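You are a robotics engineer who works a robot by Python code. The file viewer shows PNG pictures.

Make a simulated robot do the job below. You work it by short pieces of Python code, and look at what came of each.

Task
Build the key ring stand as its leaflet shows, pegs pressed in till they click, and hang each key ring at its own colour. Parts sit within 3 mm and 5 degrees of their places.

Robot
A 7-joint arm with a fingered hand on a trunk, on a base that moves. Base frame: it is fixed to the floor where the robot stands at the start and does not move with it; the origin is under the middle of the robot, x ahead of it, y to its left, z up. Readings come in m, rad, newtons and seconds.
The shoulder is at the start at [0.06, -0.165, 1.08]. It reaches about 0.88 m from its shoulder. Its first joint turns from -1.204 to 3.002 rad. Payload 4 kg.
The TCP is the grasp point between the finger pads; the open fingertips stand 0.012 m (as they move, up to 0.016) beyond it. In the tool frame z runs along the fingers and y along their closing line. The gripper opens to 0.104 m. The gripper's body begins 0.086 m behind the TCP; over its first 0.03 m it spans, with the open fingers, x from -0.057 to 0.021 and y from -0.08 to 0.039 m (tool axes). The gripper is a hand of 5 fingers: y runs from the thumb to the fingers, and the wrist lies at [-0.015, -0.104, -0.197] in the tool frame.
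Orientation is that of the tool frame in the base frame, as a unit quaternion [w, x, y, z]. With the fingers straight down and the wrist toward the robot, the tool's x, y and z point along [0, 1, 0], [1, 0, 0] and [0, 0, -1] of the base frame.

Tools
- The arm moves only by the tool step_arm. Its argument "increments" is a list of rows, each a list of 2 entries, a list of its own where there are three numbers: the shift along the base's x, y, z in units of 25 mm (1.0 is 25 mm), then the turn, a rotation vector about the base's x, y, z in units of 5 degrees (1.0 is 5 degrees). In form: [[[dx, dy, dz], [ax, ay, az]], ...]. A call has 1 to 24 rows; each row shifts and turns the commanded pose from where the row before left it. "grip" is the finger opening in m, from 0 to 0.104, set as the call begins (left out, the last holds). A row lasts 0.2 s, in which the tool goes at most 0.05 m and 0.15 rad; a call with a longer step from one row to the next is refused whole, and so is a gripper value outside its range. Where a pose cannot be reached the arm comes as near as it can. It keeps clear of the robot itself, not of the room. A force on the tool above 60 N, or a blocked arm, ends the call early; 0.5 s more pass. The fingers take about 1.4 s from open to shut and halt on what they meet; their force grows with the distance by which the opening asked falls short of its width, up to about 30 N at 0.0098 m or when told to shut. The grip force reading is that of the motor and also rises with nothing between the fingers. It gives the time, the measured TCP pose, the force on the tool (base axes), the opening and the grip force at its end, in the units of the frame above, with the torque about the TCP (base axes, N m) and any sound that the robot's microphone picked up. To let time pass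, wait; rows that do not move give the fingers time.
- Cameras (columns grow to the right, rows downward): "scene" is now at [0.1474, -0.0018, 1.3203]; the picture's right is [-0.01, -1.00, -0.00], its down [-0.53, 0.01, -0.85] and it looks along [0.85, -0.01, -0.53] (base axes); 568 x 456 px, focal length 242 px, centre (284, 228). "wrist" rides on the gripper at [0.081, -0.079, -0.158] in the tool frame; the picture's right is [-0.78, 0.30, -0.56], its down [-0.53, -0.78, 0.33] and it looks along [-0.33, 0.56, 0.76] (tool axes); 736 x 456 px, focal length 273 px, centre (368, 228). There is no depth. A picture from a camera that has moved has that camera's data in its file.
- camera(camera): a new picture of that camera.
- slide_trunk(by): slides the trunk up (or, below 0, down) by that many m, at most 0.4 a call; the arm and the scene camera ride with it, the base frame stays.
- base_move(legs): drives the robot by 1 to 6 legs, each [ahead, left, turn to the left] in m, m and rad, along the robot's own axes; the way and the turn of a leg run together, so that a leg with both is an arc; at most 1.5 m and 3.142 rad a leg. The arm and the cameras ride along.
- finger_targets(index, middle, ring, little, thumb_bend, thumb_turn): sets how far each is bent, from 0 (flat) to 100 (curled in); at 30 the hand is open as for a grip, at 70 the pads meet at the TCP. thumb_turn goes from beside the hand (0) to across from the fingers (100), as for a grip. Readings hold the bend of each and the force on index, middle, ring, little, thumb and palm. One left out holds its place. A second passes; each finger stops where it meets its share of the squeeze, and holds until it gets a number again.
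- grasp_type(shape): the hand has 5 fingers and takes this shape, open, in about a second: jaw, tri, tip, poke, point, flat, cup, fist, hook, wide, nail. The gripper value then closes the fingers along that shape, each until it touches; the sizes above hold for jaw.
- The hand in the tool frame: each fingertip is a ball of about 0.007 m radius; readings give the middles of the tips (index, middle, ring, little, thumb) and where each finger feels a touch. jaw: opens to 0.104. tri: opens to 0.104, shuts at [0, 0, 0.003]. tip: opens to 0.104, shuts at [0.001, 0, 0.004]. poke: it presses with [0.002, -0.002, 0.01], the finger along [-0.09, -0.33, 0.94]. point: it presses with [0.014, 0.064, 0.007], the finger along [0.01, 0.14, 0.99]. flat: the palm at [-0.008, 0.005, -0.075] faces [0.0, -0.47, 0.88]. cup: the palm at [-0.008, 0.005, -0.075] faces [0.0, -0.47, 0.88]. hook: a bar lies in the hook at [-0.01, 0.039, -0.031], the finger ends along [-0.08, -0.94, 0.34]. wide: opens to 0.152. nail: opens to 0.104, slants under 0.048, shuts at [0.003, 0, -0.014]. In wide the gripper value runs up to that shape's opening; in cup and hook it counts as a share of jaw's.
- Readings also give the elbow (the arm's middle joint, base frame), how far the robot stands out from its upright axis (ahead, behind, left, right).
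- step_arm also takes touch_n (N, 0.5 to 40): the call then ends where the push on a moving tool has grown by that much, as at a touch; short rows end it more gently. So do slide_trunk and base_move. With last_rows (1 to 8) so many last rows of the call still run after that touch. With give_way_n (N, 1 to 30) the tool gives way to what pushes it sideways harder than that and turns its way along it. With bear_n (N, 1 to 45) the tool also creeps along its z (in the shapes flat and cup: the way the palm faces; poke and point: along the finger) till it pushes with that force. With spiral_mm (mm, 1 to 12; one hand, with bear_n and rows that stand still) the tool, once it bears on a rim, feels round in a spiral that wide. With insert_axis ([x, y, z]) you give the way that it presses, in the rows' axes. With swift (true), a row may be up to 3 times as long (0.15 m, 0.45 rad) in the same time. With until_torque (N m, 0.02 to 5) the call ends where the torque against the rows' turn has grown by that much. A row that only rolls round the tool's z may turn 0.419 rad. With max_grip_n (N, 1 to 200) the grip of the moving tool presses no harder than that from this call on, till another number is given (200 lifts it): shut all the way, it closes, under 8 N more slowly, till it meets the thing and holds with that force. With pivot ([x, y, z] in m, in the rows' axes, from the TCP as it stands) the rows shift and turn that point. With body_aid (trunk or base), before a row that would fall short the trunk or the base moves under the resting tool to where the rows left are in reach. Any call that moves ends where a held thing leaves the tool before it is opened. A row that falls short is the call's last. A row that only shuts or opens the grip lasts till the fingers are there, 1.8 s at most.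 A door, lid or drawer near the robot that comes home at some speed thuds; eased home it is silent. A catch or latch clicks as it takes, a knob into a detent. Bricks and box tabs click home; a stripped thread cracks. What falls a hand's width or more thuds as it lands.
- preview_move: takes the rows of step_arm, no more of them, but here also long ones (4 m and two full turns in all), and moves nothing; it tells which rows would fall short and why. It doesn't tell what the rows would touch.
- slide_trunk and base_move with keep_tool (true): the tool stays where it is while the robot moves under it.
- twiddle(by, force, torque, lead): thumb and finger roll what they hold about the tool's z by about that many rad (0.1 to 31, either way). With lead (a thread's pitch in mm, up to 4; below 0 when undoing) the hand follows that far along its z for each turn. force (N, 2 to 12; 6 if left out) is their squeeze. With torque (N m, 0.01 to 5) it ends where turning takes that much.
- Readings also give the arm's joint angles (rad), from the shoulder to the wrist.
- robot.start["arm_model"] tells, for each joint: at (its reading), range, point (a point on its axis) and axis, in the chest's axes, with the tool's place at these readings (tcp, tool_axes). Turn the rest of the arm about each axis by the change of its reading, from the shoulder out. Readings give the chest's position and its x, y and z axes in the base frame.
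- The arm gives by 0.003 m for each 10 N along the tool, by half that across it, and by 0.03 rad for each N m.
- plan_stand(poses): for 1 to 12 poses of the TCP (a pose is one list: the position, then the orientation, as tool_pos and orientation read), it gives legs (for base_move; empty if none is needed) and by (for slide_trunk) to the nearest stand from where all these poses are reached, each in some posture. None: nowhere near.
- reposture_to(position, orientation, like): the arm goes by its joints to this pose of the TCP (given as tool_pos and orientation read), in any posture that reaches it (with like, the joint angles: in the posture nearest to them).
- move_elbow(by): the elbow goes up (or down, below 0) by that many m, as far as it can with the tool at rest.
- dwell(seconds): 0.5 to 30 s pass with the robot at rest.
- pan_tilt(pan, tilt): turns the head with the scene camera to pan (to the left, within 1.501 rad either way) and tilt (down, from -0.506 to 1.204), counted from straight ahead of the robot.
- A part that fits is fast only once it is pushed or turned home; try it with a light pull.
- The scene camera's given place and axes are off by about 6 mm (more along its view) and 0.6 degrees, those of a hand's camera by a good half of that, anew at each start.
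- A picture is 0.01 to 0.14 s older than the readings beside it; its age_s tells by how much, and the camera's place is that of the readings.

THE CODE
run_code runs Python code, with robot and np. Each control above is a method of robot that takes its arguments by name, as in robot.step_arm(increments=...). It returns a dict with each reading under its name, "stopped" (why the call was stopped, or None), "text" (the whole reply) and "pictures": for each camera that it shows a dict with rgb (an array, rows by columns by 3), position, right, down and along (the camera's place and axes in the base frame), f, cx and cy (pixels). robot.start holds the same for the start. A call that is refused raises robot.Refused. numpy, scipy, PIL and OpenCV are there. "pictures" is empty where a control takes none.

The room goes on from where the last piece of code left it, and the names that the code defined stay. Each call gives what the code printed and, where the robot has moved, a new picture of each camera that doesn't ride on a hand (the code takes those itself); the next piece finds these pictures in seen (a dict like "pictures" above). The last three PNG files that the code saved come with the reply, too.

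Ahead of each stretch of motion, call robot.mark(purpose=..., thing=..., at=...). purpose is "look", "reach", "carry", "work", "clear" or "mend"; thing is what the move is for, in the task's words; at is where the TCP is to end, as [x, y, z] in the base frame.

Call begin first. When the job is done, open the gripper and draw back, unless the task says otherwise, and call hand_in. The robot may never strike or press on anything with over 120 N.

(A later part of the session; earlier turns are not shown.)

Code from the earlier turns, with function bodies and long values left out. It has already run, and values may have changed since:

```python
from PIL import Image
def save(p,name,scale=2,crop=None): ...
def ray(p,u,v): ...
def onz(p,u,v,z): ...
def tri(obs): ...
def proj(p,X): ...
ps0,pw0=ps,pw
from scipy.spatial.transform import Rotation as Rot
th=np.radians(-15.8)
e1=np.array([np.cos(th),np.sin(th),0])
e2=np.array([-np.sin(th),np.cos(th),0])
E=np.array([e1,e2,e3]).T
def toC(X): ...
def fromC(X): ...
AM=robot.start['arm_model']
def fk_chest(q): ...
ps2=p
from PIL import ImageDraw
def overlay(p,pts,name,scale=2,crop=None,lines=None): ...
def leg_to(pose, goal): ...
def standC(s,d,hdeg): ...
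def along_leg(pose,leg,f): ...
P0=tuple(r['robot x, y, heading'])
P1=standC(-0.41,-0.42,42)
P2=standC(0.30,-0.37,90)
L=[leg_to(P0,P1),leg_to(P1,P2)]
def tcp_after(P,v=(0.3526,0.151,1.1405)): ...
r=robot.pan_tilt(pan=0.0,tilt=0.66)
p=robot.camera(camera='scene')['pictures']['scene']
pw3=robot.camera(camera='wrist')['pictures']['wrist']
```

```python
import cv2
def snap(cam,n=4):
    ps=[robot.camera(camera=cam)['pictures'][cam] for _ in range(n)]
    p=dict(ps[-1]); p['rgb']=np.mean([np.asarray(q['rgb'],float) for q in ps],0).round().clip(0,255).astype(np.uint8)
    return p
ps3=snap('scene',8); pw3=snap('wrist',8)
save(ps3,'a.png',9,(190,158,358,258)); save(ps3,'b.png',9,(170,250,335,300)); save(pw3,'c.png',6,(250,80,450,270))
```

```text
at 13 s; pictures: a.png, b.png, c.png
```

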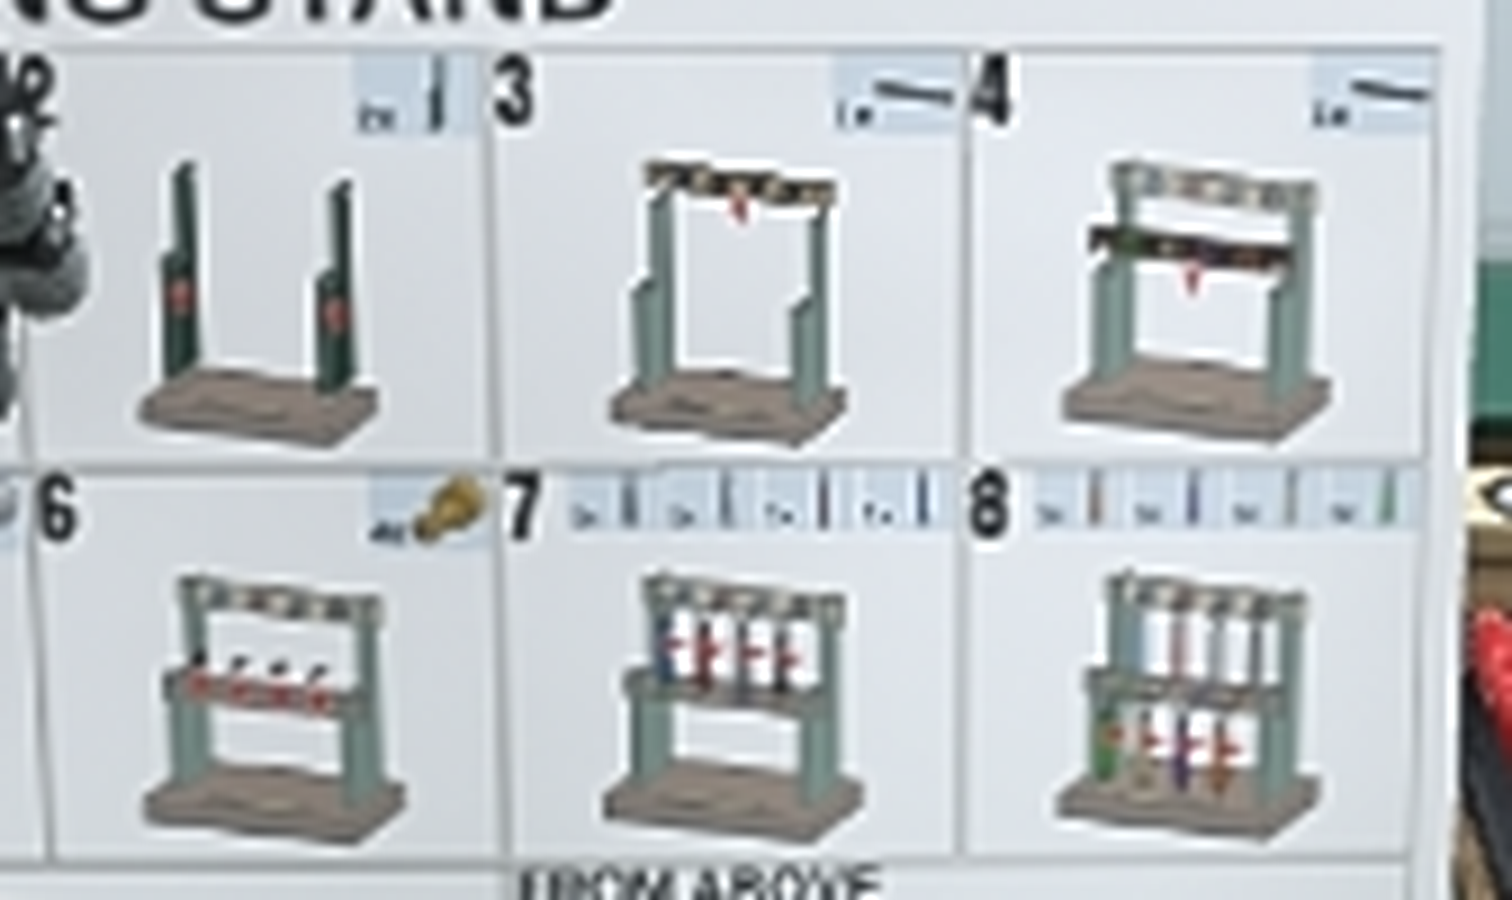

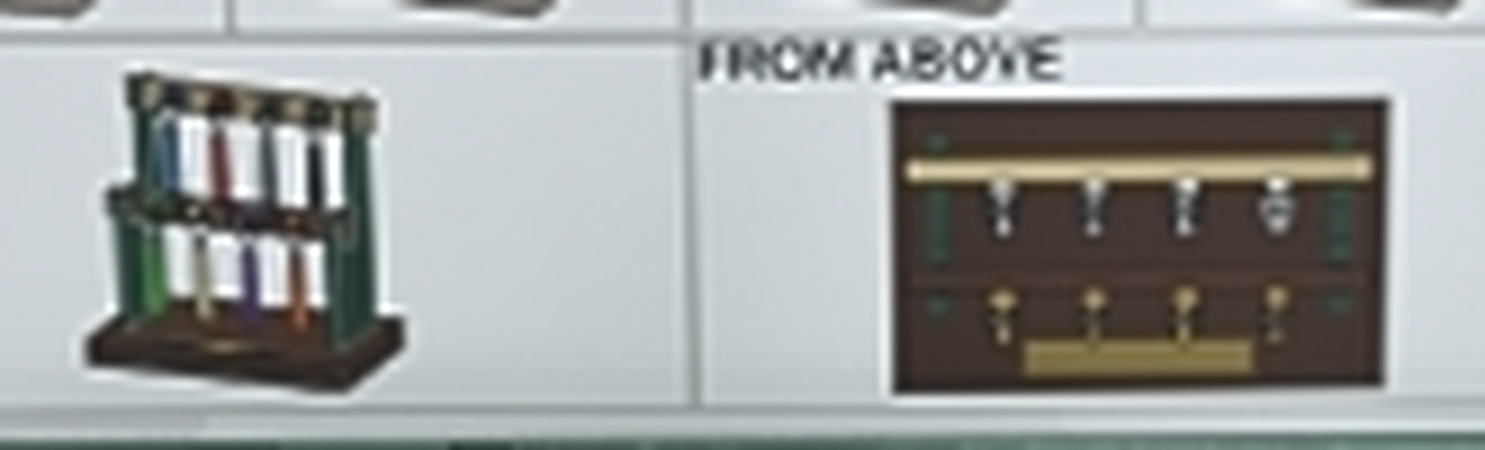

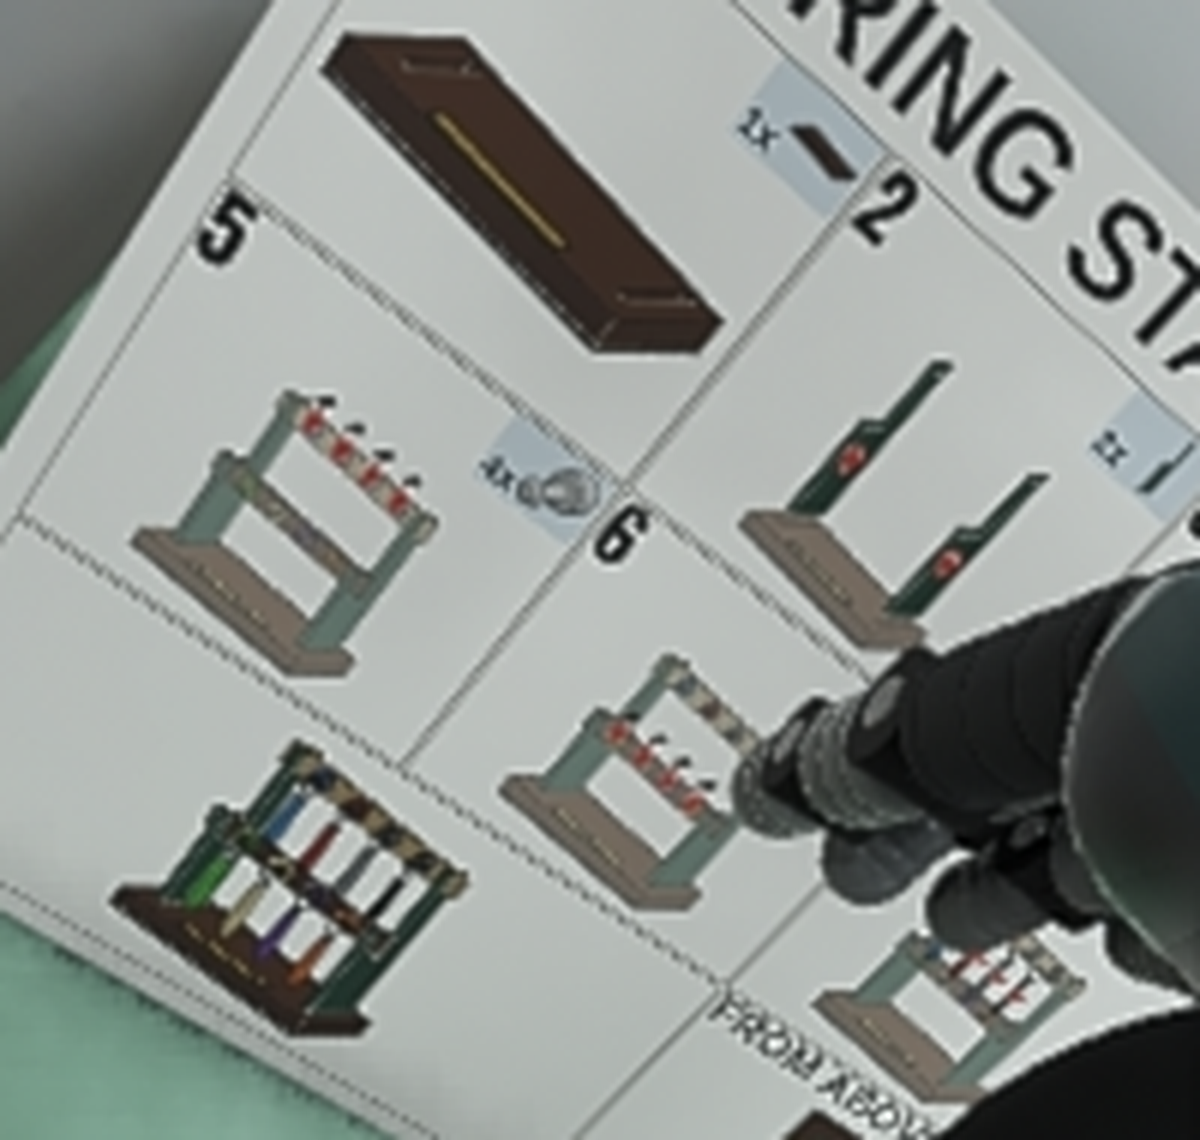

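```python
def ortho(p,origin,ax,ay,w,h,res=0.0005,name=None,grid=0.02,labels=(0,0),gain=1.0):
    # origin: world point of the top-left; ax: world dir to right; ay: world dir downward
    nx,ny=int(w/res),int(h/res)
    X=np.array(origin)[None,None]+np.array(ax)[None,None]*((np.arange(nx)+.5)*res)[None,:,None]+np.array(ay)[None,None]*((np.arange(ny)+.5)*res)[:,None,None]
    d=X-np.array(p['position']);z=d@np.array(p['along']); z=np.where(z>1e-3,z,1e-3)
    u=p['cx']+p['f']*(d@np.array(p['right']))/z-0.5; v=p['cy']+p['f']*(d@np.array(p['down']))/z-0.5
    im=cv2.remap(np.asarray(p['rgb']).astype(np.uint8),u.astype(np.float32),v.astype(np.float32),cv2.INTER_CUBIC)
    if gain!=1.0: im=(255*(im/255.)**(1/gain)).clip(0,255).astype(np.uint8)
    return im
def top(p,s0,s1,d0,d1,z,name,res=0.0005,grid=0.02,gain=1.0,lines=False):
    im=Image.fromarray(ortho(p,fromC([s0,d1,z]),e1,-e2,s1-s0,d1-d0,res,gain=gain))
    dr=ImageDraw.Draw(im,'RGBA')
    for s in np.arange(np.ceil(s0/grid-1e-6)*grid,s1,grid):
        x=(s-s0)/res; dr.line([x,0,x,im.height if lines else 8],fill=(255,255,0,70 if lines else 255)); dr.text((x+2,8),f'{s*1000:.0f}',fill=(255,255,0))
    for d in np.arange(np.ceil(d0/grid-1e-6)*grid,d1,grid):
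        y=(d1-d)/res; dr.line([0,y,im.width if lines else 8,y],fill=(255,255,0,70 if lines else 255)); dr.text((10,y-5),f'{d*1000:.0f}',fill=(255,255,0))
    if name: im.save(name)
    return im
top(ps3,0.4,1.1,0.0,0.6,0.9,'a.png',res=0.0005,grid=0.05)
top(ps0,0.1,1.15,0.1,0.6,0.9,'b.png',res=0.0007,grid=0.05)
print(toC(onz(ps3,110,346,.885)),toC(onz(ps3,515,340,.885)))
```

```text
[-0.0001 -0.0069  0.885 ] [ 0.7207 -0.0033  0.885 ]
at 13 s; pictures: a.png, b.png
```

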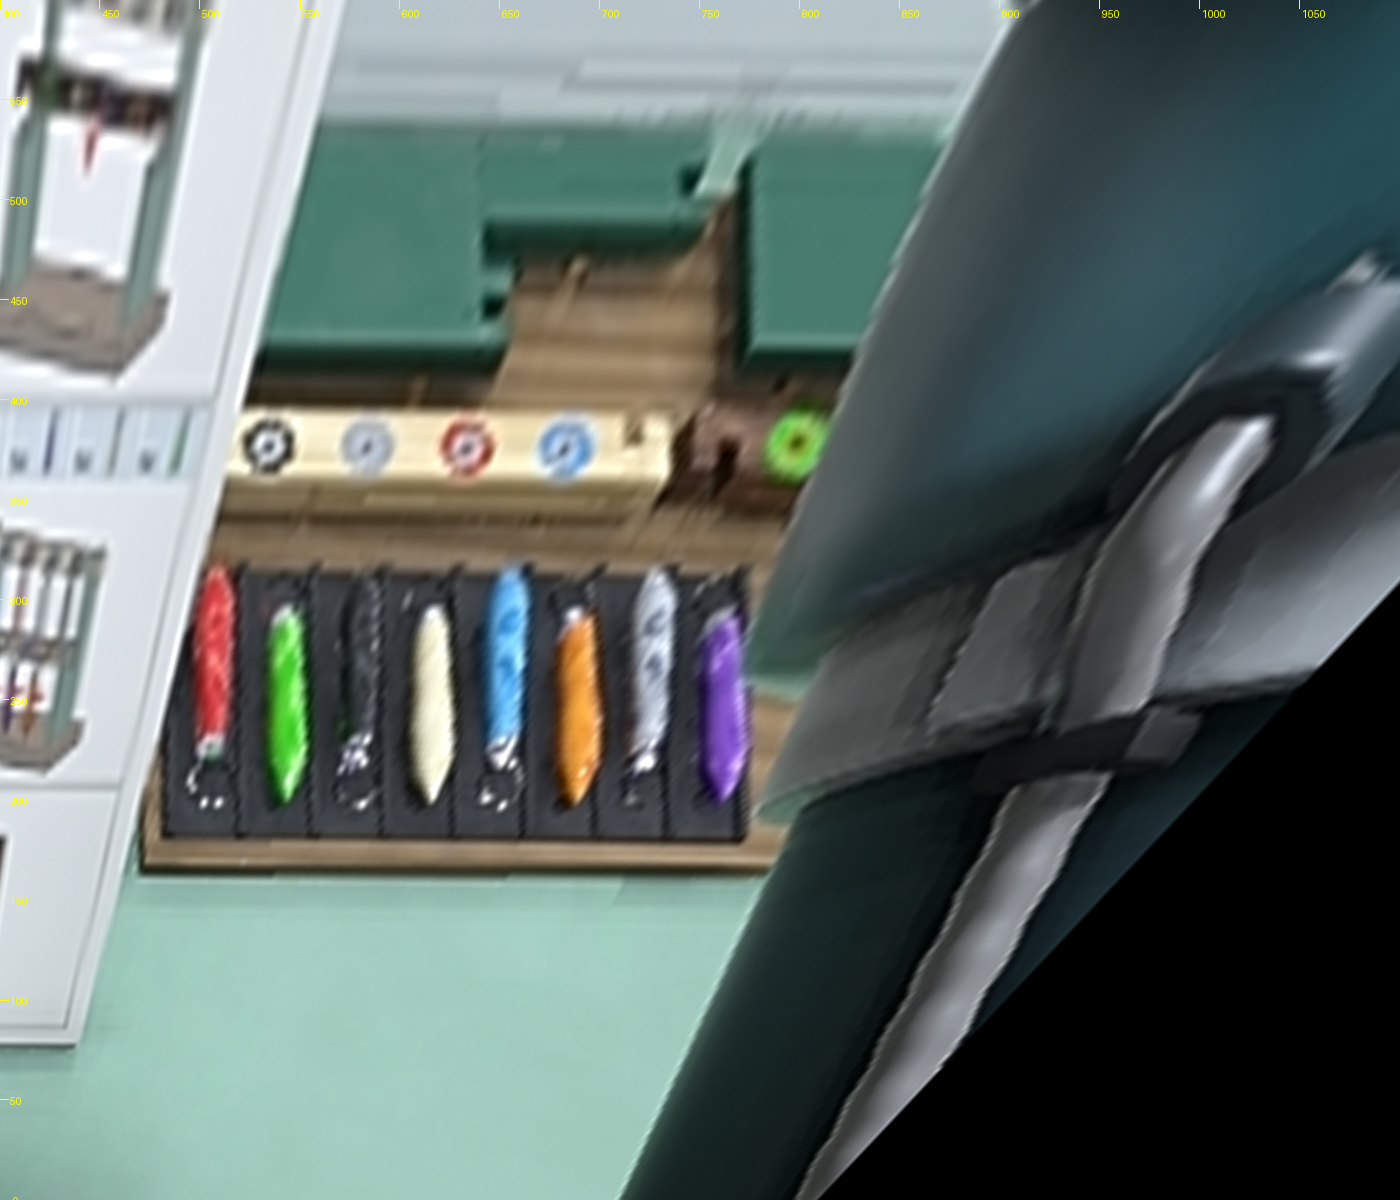

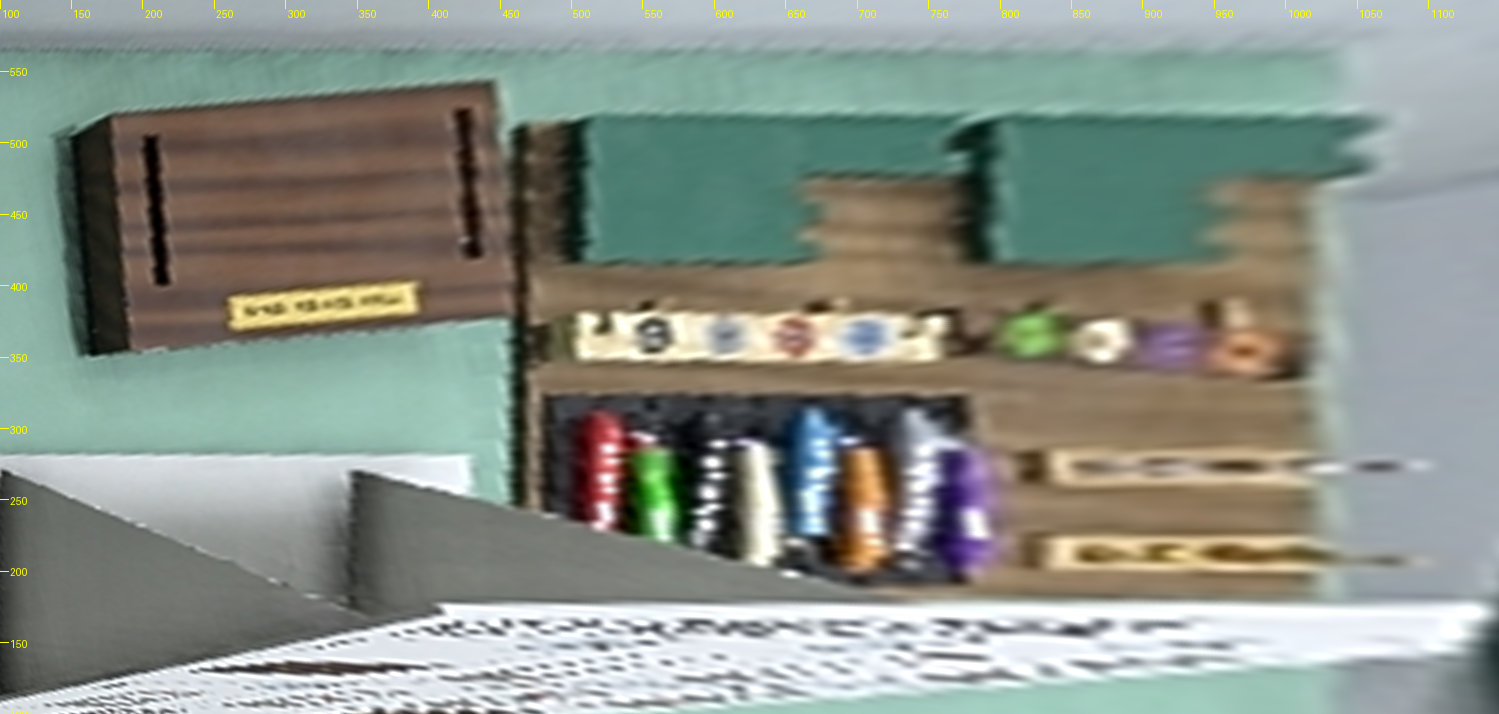

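```python
print(toC(onz(ps2,206,144,0)),toC(onz(ps2,124,199,0)),toC(onz(ps2,163,135,0)))
for z in (0.7,0.75,0.8): print(z,toC(onz(ps2,193,55,z)),toC(onz(ps2,0,136,z)), toC(onz(pw0,541,148,z)), toC(onz(pw0,532,168,z)))
save(pw0,'a.png',5,(440,60,736,300))
save(ps0,'b.png',8,(380,180,520,330))
```

```text
[ 1.2245 -1.6835  0.    ] [ 1.3839 -0.7372  0.    ] [ 1.7554 -1.6848 -0.    ]
0.7 [ 1.3093 -1.9211  0.7   ] [ 1.3836 -0.3936  0.7   ] [ 1.9415 -0.1792  0.7   ] [ 1.5882 -0.1454  0.7   ]
0.75 [ 1.1742 -1.7441  0.75  ] [ 1.2422 -0.3451  0.75  ] [ 1.7647 -0.119   0.75  ] [ 1.4409 -0.0881  0.75  ]
0.8 [ 1.0391 -1.5671  0.8   ] [ 1.1008 -0.2966  0.8   ] [ 1.588  -0.0589  0.8   ] [ 1.2936 -0.0307  0.8   ]
at 13 s; pictures: a.png, b.png
```

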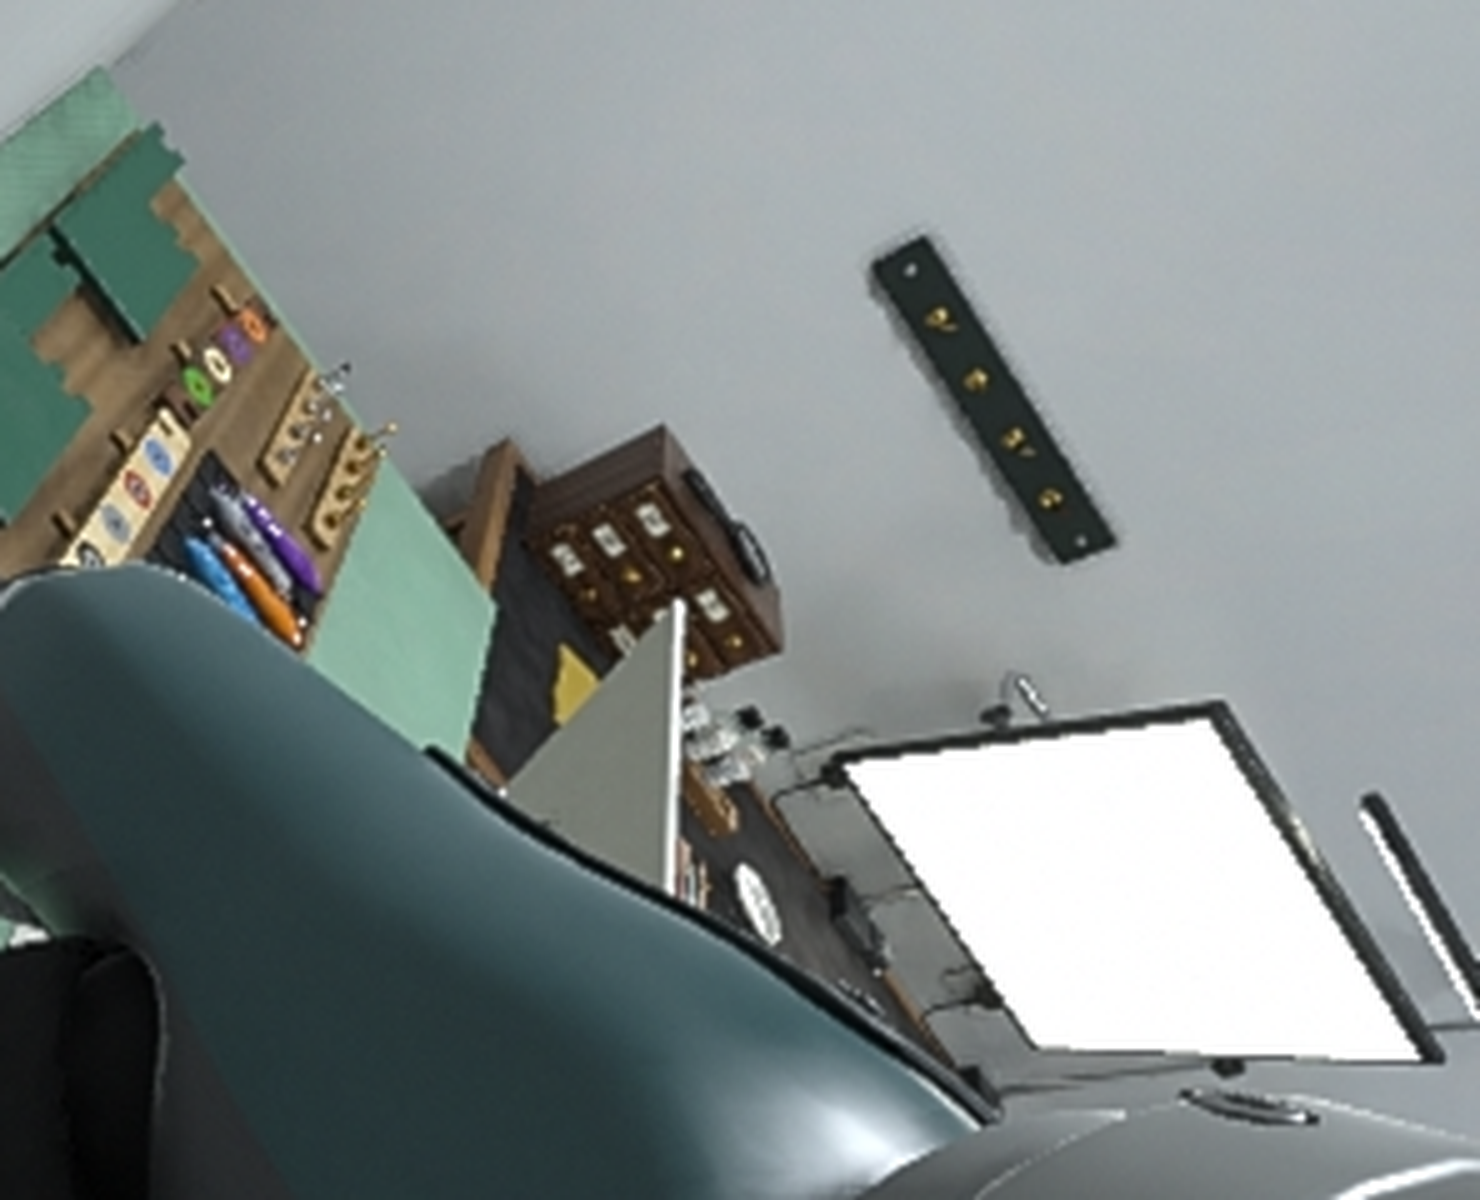

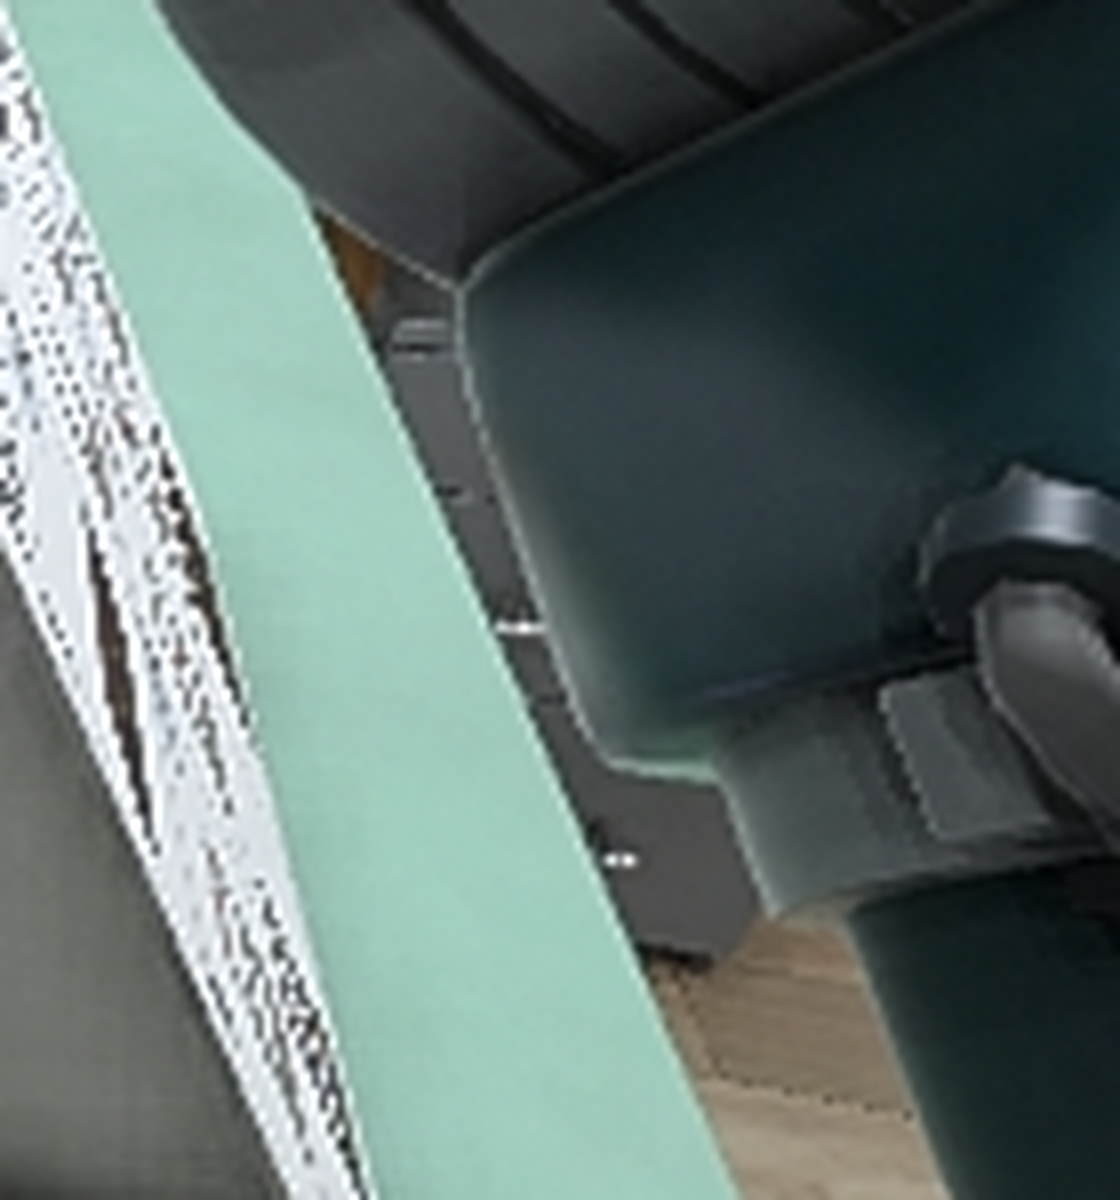

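```python
def basepose(r): return tuple(r['robot x, y, heading'])
P=standC(0.80,-0.285,90)
robot.mark(purpose='reach',thing='the first side panel',at=tcp_after(P))
r=robot.base_move(legs=[leg_to(basepose(r),P)])
def brief(r):
    q=r['orientation'];Rm=Rot.from_quat([q[1],q[2],q[3],q[0]]).as_matrix()
    b=r['robot x, y, heading']
    print('stopped',r['stopped'],'| tcpC',toC(r['tool_pos']),'F',E.T@np.array(r['ft_force']),'M',E.T@np.array(r['moment']),'w',r['width'],'gf',r['grip_force'])
    print('  axesC',*(E.T@Rm).T.round(3),'q',r['joint angles'])
    print('  ff',r['finger forces'],'bend',r['bend'],'baseC',toC([b[0],b[1],0])[:2],round(np.degrees(b[2]-th),1),'chestz',r['chest position'][2],'elbowC',toC(r['elbow']))
    known=('t:','tool_pos','orientation','ft_force','moment','width','grip_force','shape','bend','finger forces','fingertips','joint angles','elbow','trunk travel','robot x','stands out','chest','head pan')
    ex=[l for l in r['text'].split('\n') if l.strip() and not l.startswith(known)]
    if ex: print('  >>',' | '.join(ex))
brief(r)
ps4=snap('scene',6); pw4=snap('wrist',6)
top(ps4,0.45,1.1,0.1,0.6,0.91,'a.png',res=0.0005,grid=0.05); save(pw4,'b.png',3,(280,20,640,300))
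```

```text
stopped None | tcpC [0.6357 0.0654 1.1403] F [-0.1924 -0.0545 -0.6   ] M [ 0.0123 -0.0069 -0.02  ] w 0.1034 gf 0.0
  axesC [-1.    -0.003  0.002] [-0.003  1.    -0.   ] [-0.002 -0.    -1.   ] q [2.133, 0.042, -1.206, 1.817, -1.567, 1.941, -1.379]
  ff [0.0, 0.1, 0.0, 0.1, 0.1, 0.0] bend [30.0, 30.0, 30.0, 30.0, 30.0, 97.0] baseC [ 0.7875 -0.284 ] 90.1 chestz 1.0794 elbowC [0.9455 0.059  1.2653]
at 16 s; pictures: scene, a.png, b.png
```

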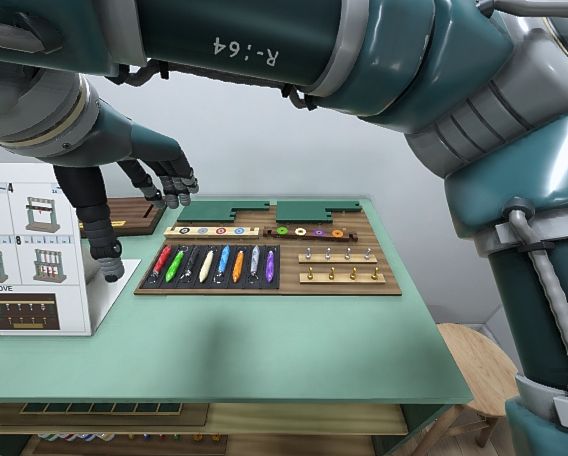

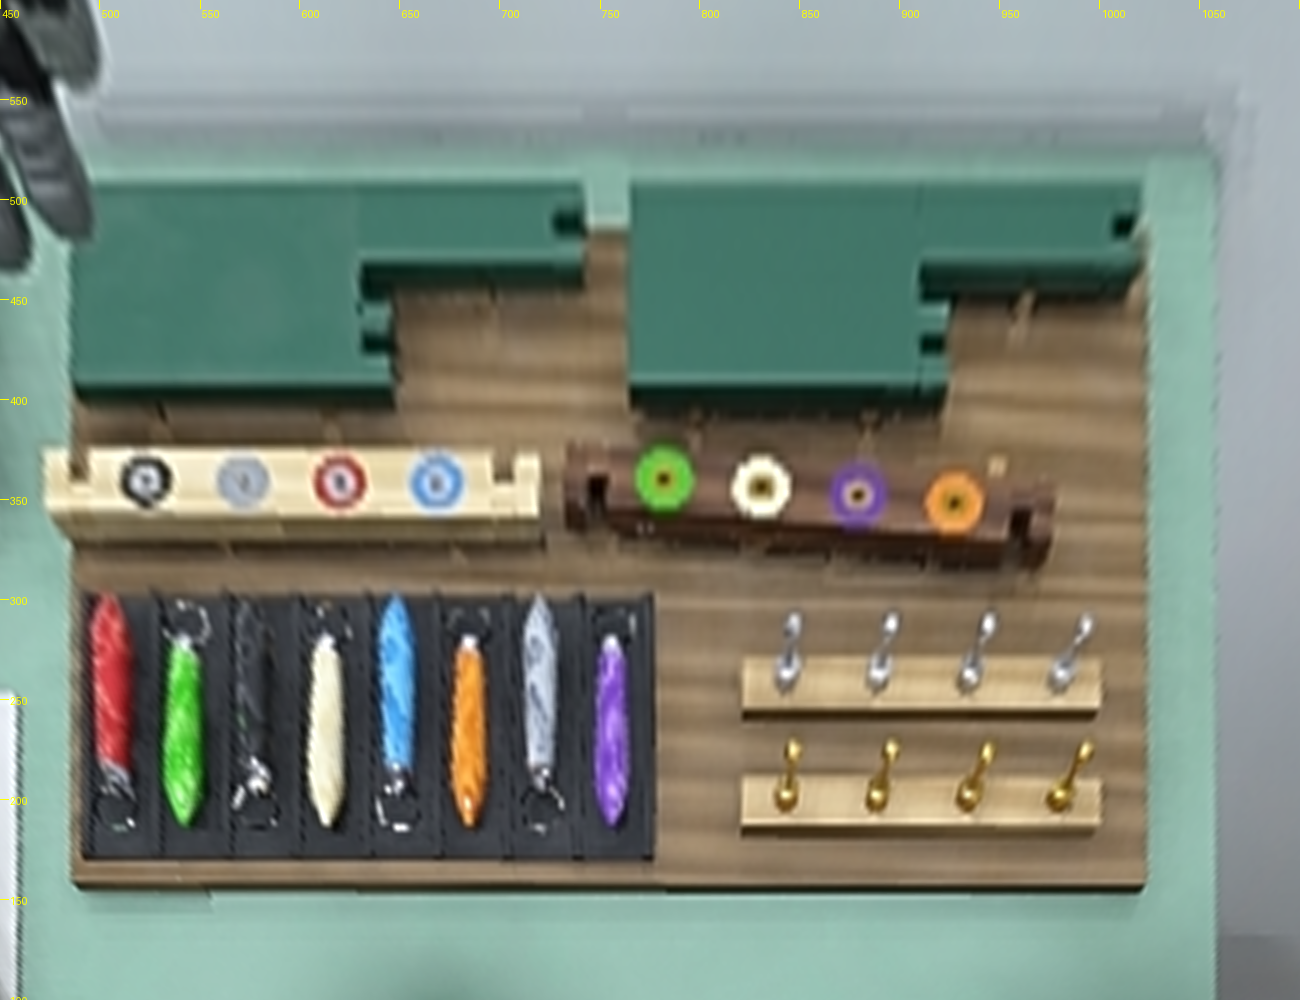

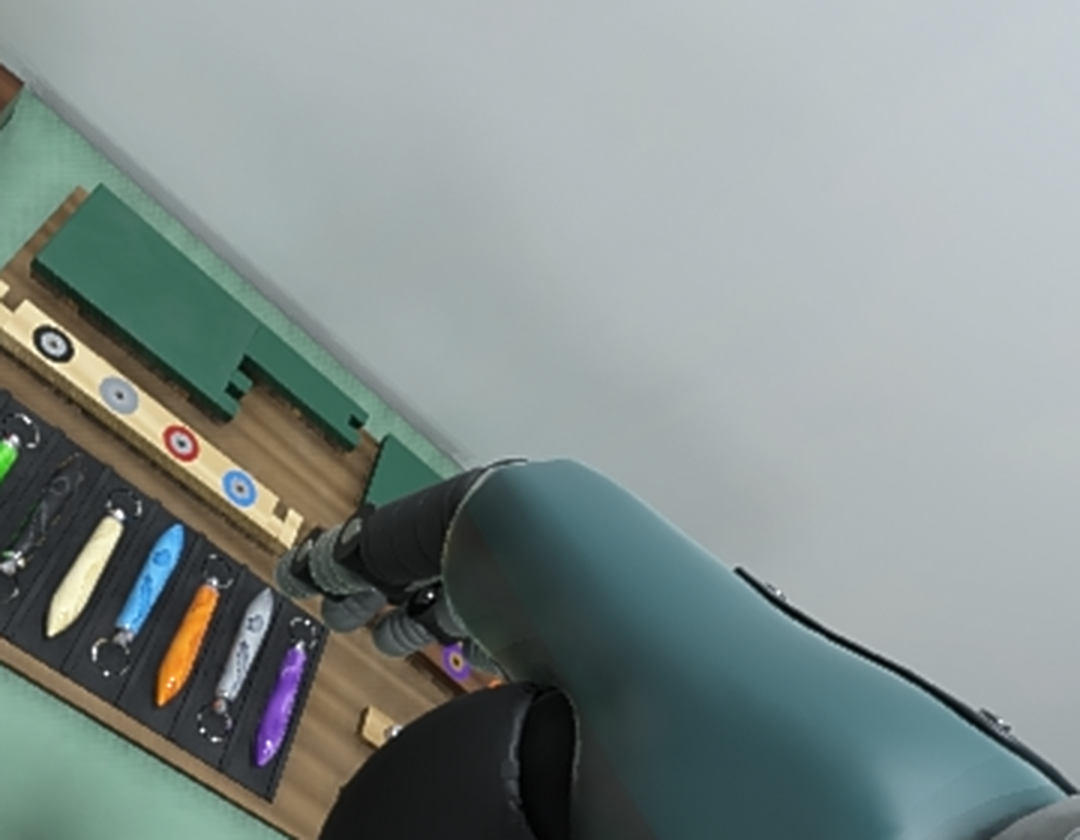

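```python
def multi(pics,s0,s1,d0,d1,z,name,res=0.0005,grid=0.02,gain=1.0,lines=True,cols=1):
    ims=[top(p,s0,s1,d0,d1,z,None,res,grid,gain,lines) for p in pics]
    w,h=ims[0].size; rows=-(-len(ims)//cols)
    im=Image.new('RGB',(w*cols,h*rows))
    for i,a in enumerate(ims): im.paste(a,((i%cols)*w,(i//cols)*h))
    im.save(name)
multi([ps4,pw4,ps3],0.45,1.05,0.32,0.53,0.91,'a.png',res=0.0005,grid=0.02,gain=1.3,lines=False)
```

```text
at 16 s; pictures: a.png
```

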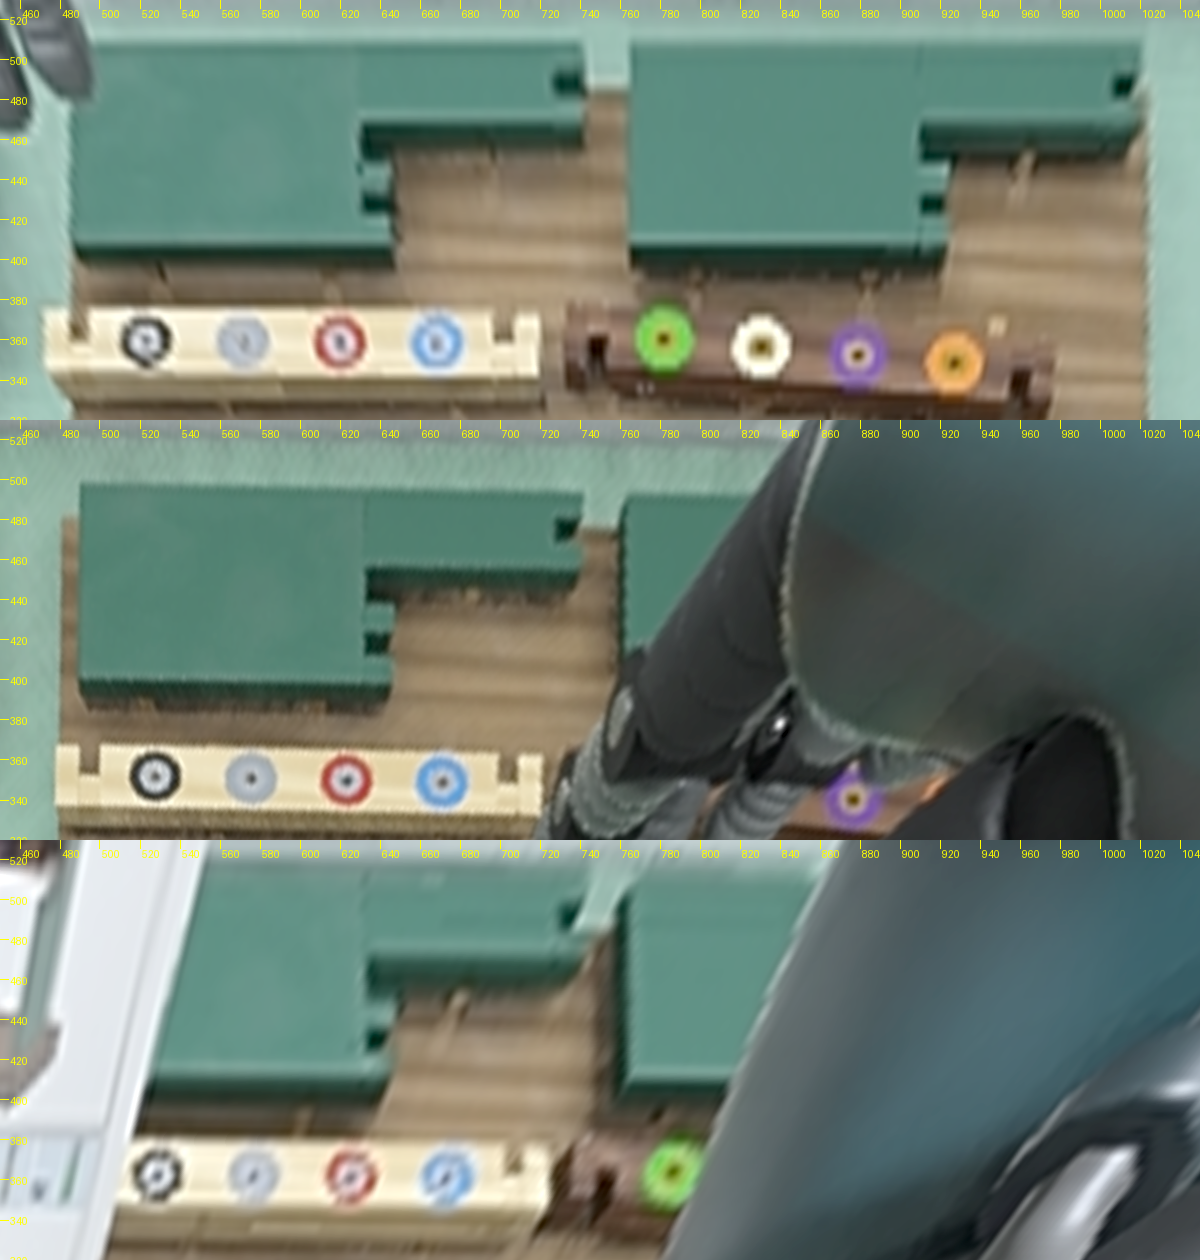

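```python
lib=r'''
import numpy as np
from scipy.spatial.transform import Rotation as Rot, Slerp
from scipy.optimize import least_squares
def unit(v): v=np.array(v,float); return v/np.linalg.norm(v)
def RV(ax,deg): return Rot.from_rotvec(unit(ax)*np.radians(deg)).as_matrix()
def yz(y,z):
    z=unit(z); y=np.array(y,float); y=unit(y-z*(y@z)); return np.array([np.cross(y,z),y,z]).T
def poseC(r):
    q=r['orientation']; return toC(r['tool_pos']),E.T@Rot.from_quat([q[1],q[2],q[3],q[0]]).as_matrix()
def quatW(Rc):
    q=Rot.from_matrix(E@Rc).as_quat(); return [float(q[3]),float(q[0]),float(q[1]),float(q[2])]
def chestC(r): return toC(r['chest position']),E.T@np.array(r['chest axes']).T
def chest_at(s,d,h,z):
    Rm=RV([0,0,1],h); return np.array([s,d,z])+Rm@np.array([0.002,0,0]),Rm
QR=np.array(AM['range'])
_ax=np.array(AM['axis']);_ax/=np.linalg.norm(_ax,axis=1)[:,None];_pt=np.array(AM['point']);_at=np.array(AM['at'])
_K=[np.array([[0,-a[2],a[1]],[a[2],0,-a[0]],[-a[1],a[0],0]]) for a in _ax];_K2=[k@k for k in _K]
def fkC(q,ch):
    Rm=ch[1].copy();t=ch[0].copy();pts=np.zeros((7,3));axs=np.zeros((7,3))
    for i in range(7):
        pts[i]=Rm@_pt[i]+t;axs[i]=Rm@_ax[i];a=q[i]-_at[i]
        Ri=np.eye(3)+np.sin(a)*_K[i]+(1-np.cos(a))*_K2[i]
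        t=Rm@(_pt[i]-Ri@_pt[i])+t;Rm=Rm@Ri
    return Rm@np.array(AM['tcp'])+t,Rm@np.array(AM['tool_axes']).T,pts,axs
def ikC(p,Rm,ch,q0,it=40,center=0.0):
    q=np.array(q0,float)
    for k in range(it):
        pp,RR,pts,axs=fkC(q,ch)
        e=np.r_[p-pp,0.2*Rot.from_matrix(Rm@RR.T).as_rotvec()]
        if np.linalg.norm(e)<2e-4 and (k>3 or not center): break
        J=np.vstack([np.cross(axs,pp-pts).T,0.2*axs.T])
        m=np.minimum(q-QR[:,0],QR[:,1]-q); W=np.diag(np.clip(m/0.3,0.05,1))
        Ji=W@J.T@np.linalg.inv(J@W@J.T+1e-4*np.eye(6)); dq=Ji@e
        if center: dq+=(np.eye(7)-Ji@J)@(center*(QR.mean(1)-q)*np.clip(1-m/0.6,0,1))
        n=np.abs(dq).max(); dq*=min(1,0.4/max(n,1e-9))
        q=np.clip(q+dq,QR[:,0]+0.01,QR[:,1]-0.01)
    return q,float(np.linalg.norm(e))
def ik_all(p,Rm,ch,n=40,seed=0):
    g=np.random.default_rng(seed);out=[]
    for i in range(n):
        q,e=ikC(p,Rm,ch,g.uniform(QR[:,0]*0.8,QR[:,1]*0.8),80)
        if e<1e-3: out.append(q)
    return out
def margin(q): return float(np.minimum(q-QR[:,0],QR[:,1]-q).min())
# obstacles: name -> (center, R, half)
OB={}
def box(n,lo,hi): lo=np.array(lo,float);hi=np.array(hi,float);OB[n]=((lo+hi)/2,np.eye(3),(hi-lo)/2)
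def sdbox(P,b):
    d=np.abs((P-b[0])@b[1])-b[2]; return np.linalg.norm(np.maximum(d,0),axis=1)+np.minimum(d.max(1),0)
def seg(a,b,r0,r1,n): return [np.r_[np.array(a)*(1-t)+np.array(b)*t,r0*(1-t)+r1*t] for t in np.linspace(0,1,n)]
HAND=np.array(seg([-0.015,-0.104,-0.197],[-0.015,-0.062,-0.141],0.052,0.044,4)+seg([0.0,-0.045,-0.115],[0.002,0.015,-0.085],0.026,0.02,4)+seg([-0.035,-0.045,-0.115],[-0.038,0.015,-0.09],0.026,0.02,4)+[np.array([0.081,-0.079,-0.163,0.03]),np.array([0.045,-0.075,-0.16,0.025])])
def arm_spheres(q,ch):
    pp,RR,pts,axs=fkC(q,ch)
    return np.array(seg(pts[1],pts[3],0.06,0.062,8)+seg(pts[3],pts[4],0.062,0.055,3)+seg(pts[4],pts[5],0.05,0.045,7))
def hand_spheres(p,Rm): return np.c_[HAND[:,:3]@Rm.T+p,HAND[:,3]]
def clear(S,skip=()):
    o={n:float((sdbox(S[:,:3],b)-S[:,3]).min()) for n,b in OB.items() if n not in skip}
    n=min(o,key=o.get); return round(o[n],3),n
def interp(keys,v=0.12,w=0.55,ease=True,rnd=0.03):
    """keys: [(p,R),...] -> poses every 0.2 s; corners rounded"""
    P=[];Q=[]
    for (p0,R0),(p1,R1) in zip(keys[:-1],keys[1:]):
        rv=Rot.from_matrix(R1@R0.T).as_rotvec(); T=max(np.linalg.norm(p1-p0)/v,np.linalg.norm(rv)/w,1e-3); n=max(2,int(T/0.01))
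        for t in np.arange(n)/n: P.append(p0+(p1-p0)*t); Q.append((Rot.from_rotvec(rv*t)*Rot.from_matrix(R0)).as_quat())
    P.append(keys[-1][0]);Q.append(Rot.from_matrix(keys[-1][1]).as_quat());P=np.array(P);Q=np.array(Q)
    for i in range(1,len(Q)):
        if Q[i]@Q[i-1]<0: Q[i]*=-1
    k=max(1,int(rnd/v/0.01)*2+1) if ease else 1
    X=np.c_[P,Q]; X=np.r_[np.repeat(X[:1],k-1,0),X,np.repeat(X[-1:],k-1,0)]
    X=np.array([np.convolve(X[:,j],np.ones(k)/k,'valid') for j in range(7)]).T
    n=max(1,int(np.ceil((len(X)-1)*0.01/0.2))); idx=np.round(np.arange(1,n+1)/n*(len(X)-1)).astype(int)
    return [(X[i,:3],Rot.from_quat(X[i,3:]).as_matrix()) for i in idx]
def rows_of(start,poses):
    rows=[];p0,R0=start
    for p,Rm in poses:
        rows.append([(E@(p-p0)/0.025).tolist(),(E@Rot.from_matrix(Rm@R0.T).as_rotvec()/np.radians(5)).tolist()]);p0,R0=p,Rm
    return rows
def check(poses,q0,ch,verbose=False):
    q=np.array(q0);wa=(9,'');wh=(9,'');we=0;wm=9
    for i,(p,Rm) in enumerate(poses):
        q,e=ikC(p,Rm,ch,q,center=0.05);a=clear(arm_spheres(q,ch));h=clear(hand_spheres(p,Rm))
        wa=min(wa,a+(i,));wh=min(wh,h+(i,));we=max(we,e);wm=min(wm,margin(q))
        if verbose: print(i,p.round(3),q.round(2),round(e,4),a,h)
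    print('check: n',len(poses),'arm',wa,'hand',wh,'ikerr',round(we,4),'jmargin',round(wm,2),'q end',q.round(2),'elbow',fkC(q,ch)[2][3].round(3))
    return q
LOG=[]
def do(fn,**kw):
    global r
    r=getattr(robot,fn)(**kw); LOG.append((fn,{k:v for k,v in r.items() if k!='pictures'})); return r
def run(poses,start=None,quiet=False,**kw):
    rows=rows_of(start or poseC(r),poses)
    n=-(-len(rows)//24); m=-(-len(rows)//n)
    for i in range(0,len(rows),m):
        do('step_arm',increments=rows[i:i+m],**kw)
        if r['stopped']: break
    if not quiet: brief(r)
    return r
def go(*keys,v=0.12,w=0.55,rnd=0.03,quiet=False,start=None,**kw):
    cur=start or poseC(r); ks=[cur]
    for k in keys: ks.append((np.array(k[0],float),k[1]) if isinstance(k,tuple) else (np.array(k,float),ks[-1][1]))
    return run(interp(ks,v,w,rnd=rnd),start=cur,quiet=quiet,**kw)
def plan(*keys,v=0.12,w=0.55,rnd=0.03,verbose=False,prev=True):
    cur=poseC(r); ks=[cur]
    for k in keys: ks.append((np.array(k[0],float),k[1]) if isinstance(k,tuple) else (np.array(k,float),ks[-1][1]))
    ps=interp(ks,v,w,rnd=rnd); q=check(ps,r['joint angles'],chestC(r),verbose)
    if prev:
        st=-(-len(ps)//24); sub=ps[::-1][::st][::-1]
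        print('preview:',robot.preview_move(increments=rows_of(cur,sub))['text'][:400])
    return ps
def mark(purpose,thing,at): robot.mark(purpose=purpose,thing=thing,at=[float(x) for x in fromC(at)])
'''
open('lib.py','w').write(lib); exec(lib)
box('counter',[0,0,0],[1.06,0.57,0.885]); box('wall',[-1,0.575,0],[2,0.7,2.5]); box('tray',[0.48,0.16,0.88],[1.025,0.5,0.915]); box('pegs',[0.82,0.18,0.88],[1.0,0.27,0.945])
a=np.array([0.24,0.09,0.885]);b=np.array([0.24,0.24,1.15]);OB['leaflet']=((a+b)/2,yz([0,-(b-a)[2],(b-a)[1]],b-a),np.array([0.213,0.003,np.linalg.norm(b-a)/2]))
box('leafback',[0.09,0.2,0.885],[0.38,0.275,0.95]);box('leafback2',[0.09,0.2,0.885],[0.38,0.25,1.08])
print(fkC(r['joint angles'],chestC(r))[0],poseC(r)[0])
RD=yz([0,1,0],[0,0,-1])
for z in (1.08,1.2,1.3):
    ch=chest_at(0.7875,-0.284,90,z)
    for tilt in (0,20):
        sols=ik_all(np.array([0.985,0.478,0.908]),RV([0,1,0],tilt)@RD,ch,15)
        print(z,tilt,len(sols),[ (q.round(2)) for q in sols[:1]])
```

```text
[0.6348 0.0636 1.1403] [0.6357 0.0654 1.1403]
1.08 0 7 [array([ 1.26, -0.25,  0.73,  0.99, -0.57, -1.38, -0.42])]
1.08 20 7 [array([ 1.14,  0.33, -0.25,  0.92, -2.45,  1.36, -2.99])]
1.2 0 7 [array([ 1.2 , -0.33,  1.08,  0.94, -0.74, -1.08, -0.58])]
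1.2 20 11 [array([ 1.03,  0.41, -0.54,  0.84, -2.21,  1.05, -2.99])]
1.3 0 9 [array([ 1.45, -0.22,  2.17,  0.73, -1.46, -0.54, -0.82])]
1.3 20 8 [array([ 1.44, -0.  ,  2.41,  0.57, -1.4 , -0.71, -0.89])]
at 16 s; pictures: none, as the robot has not moved
```

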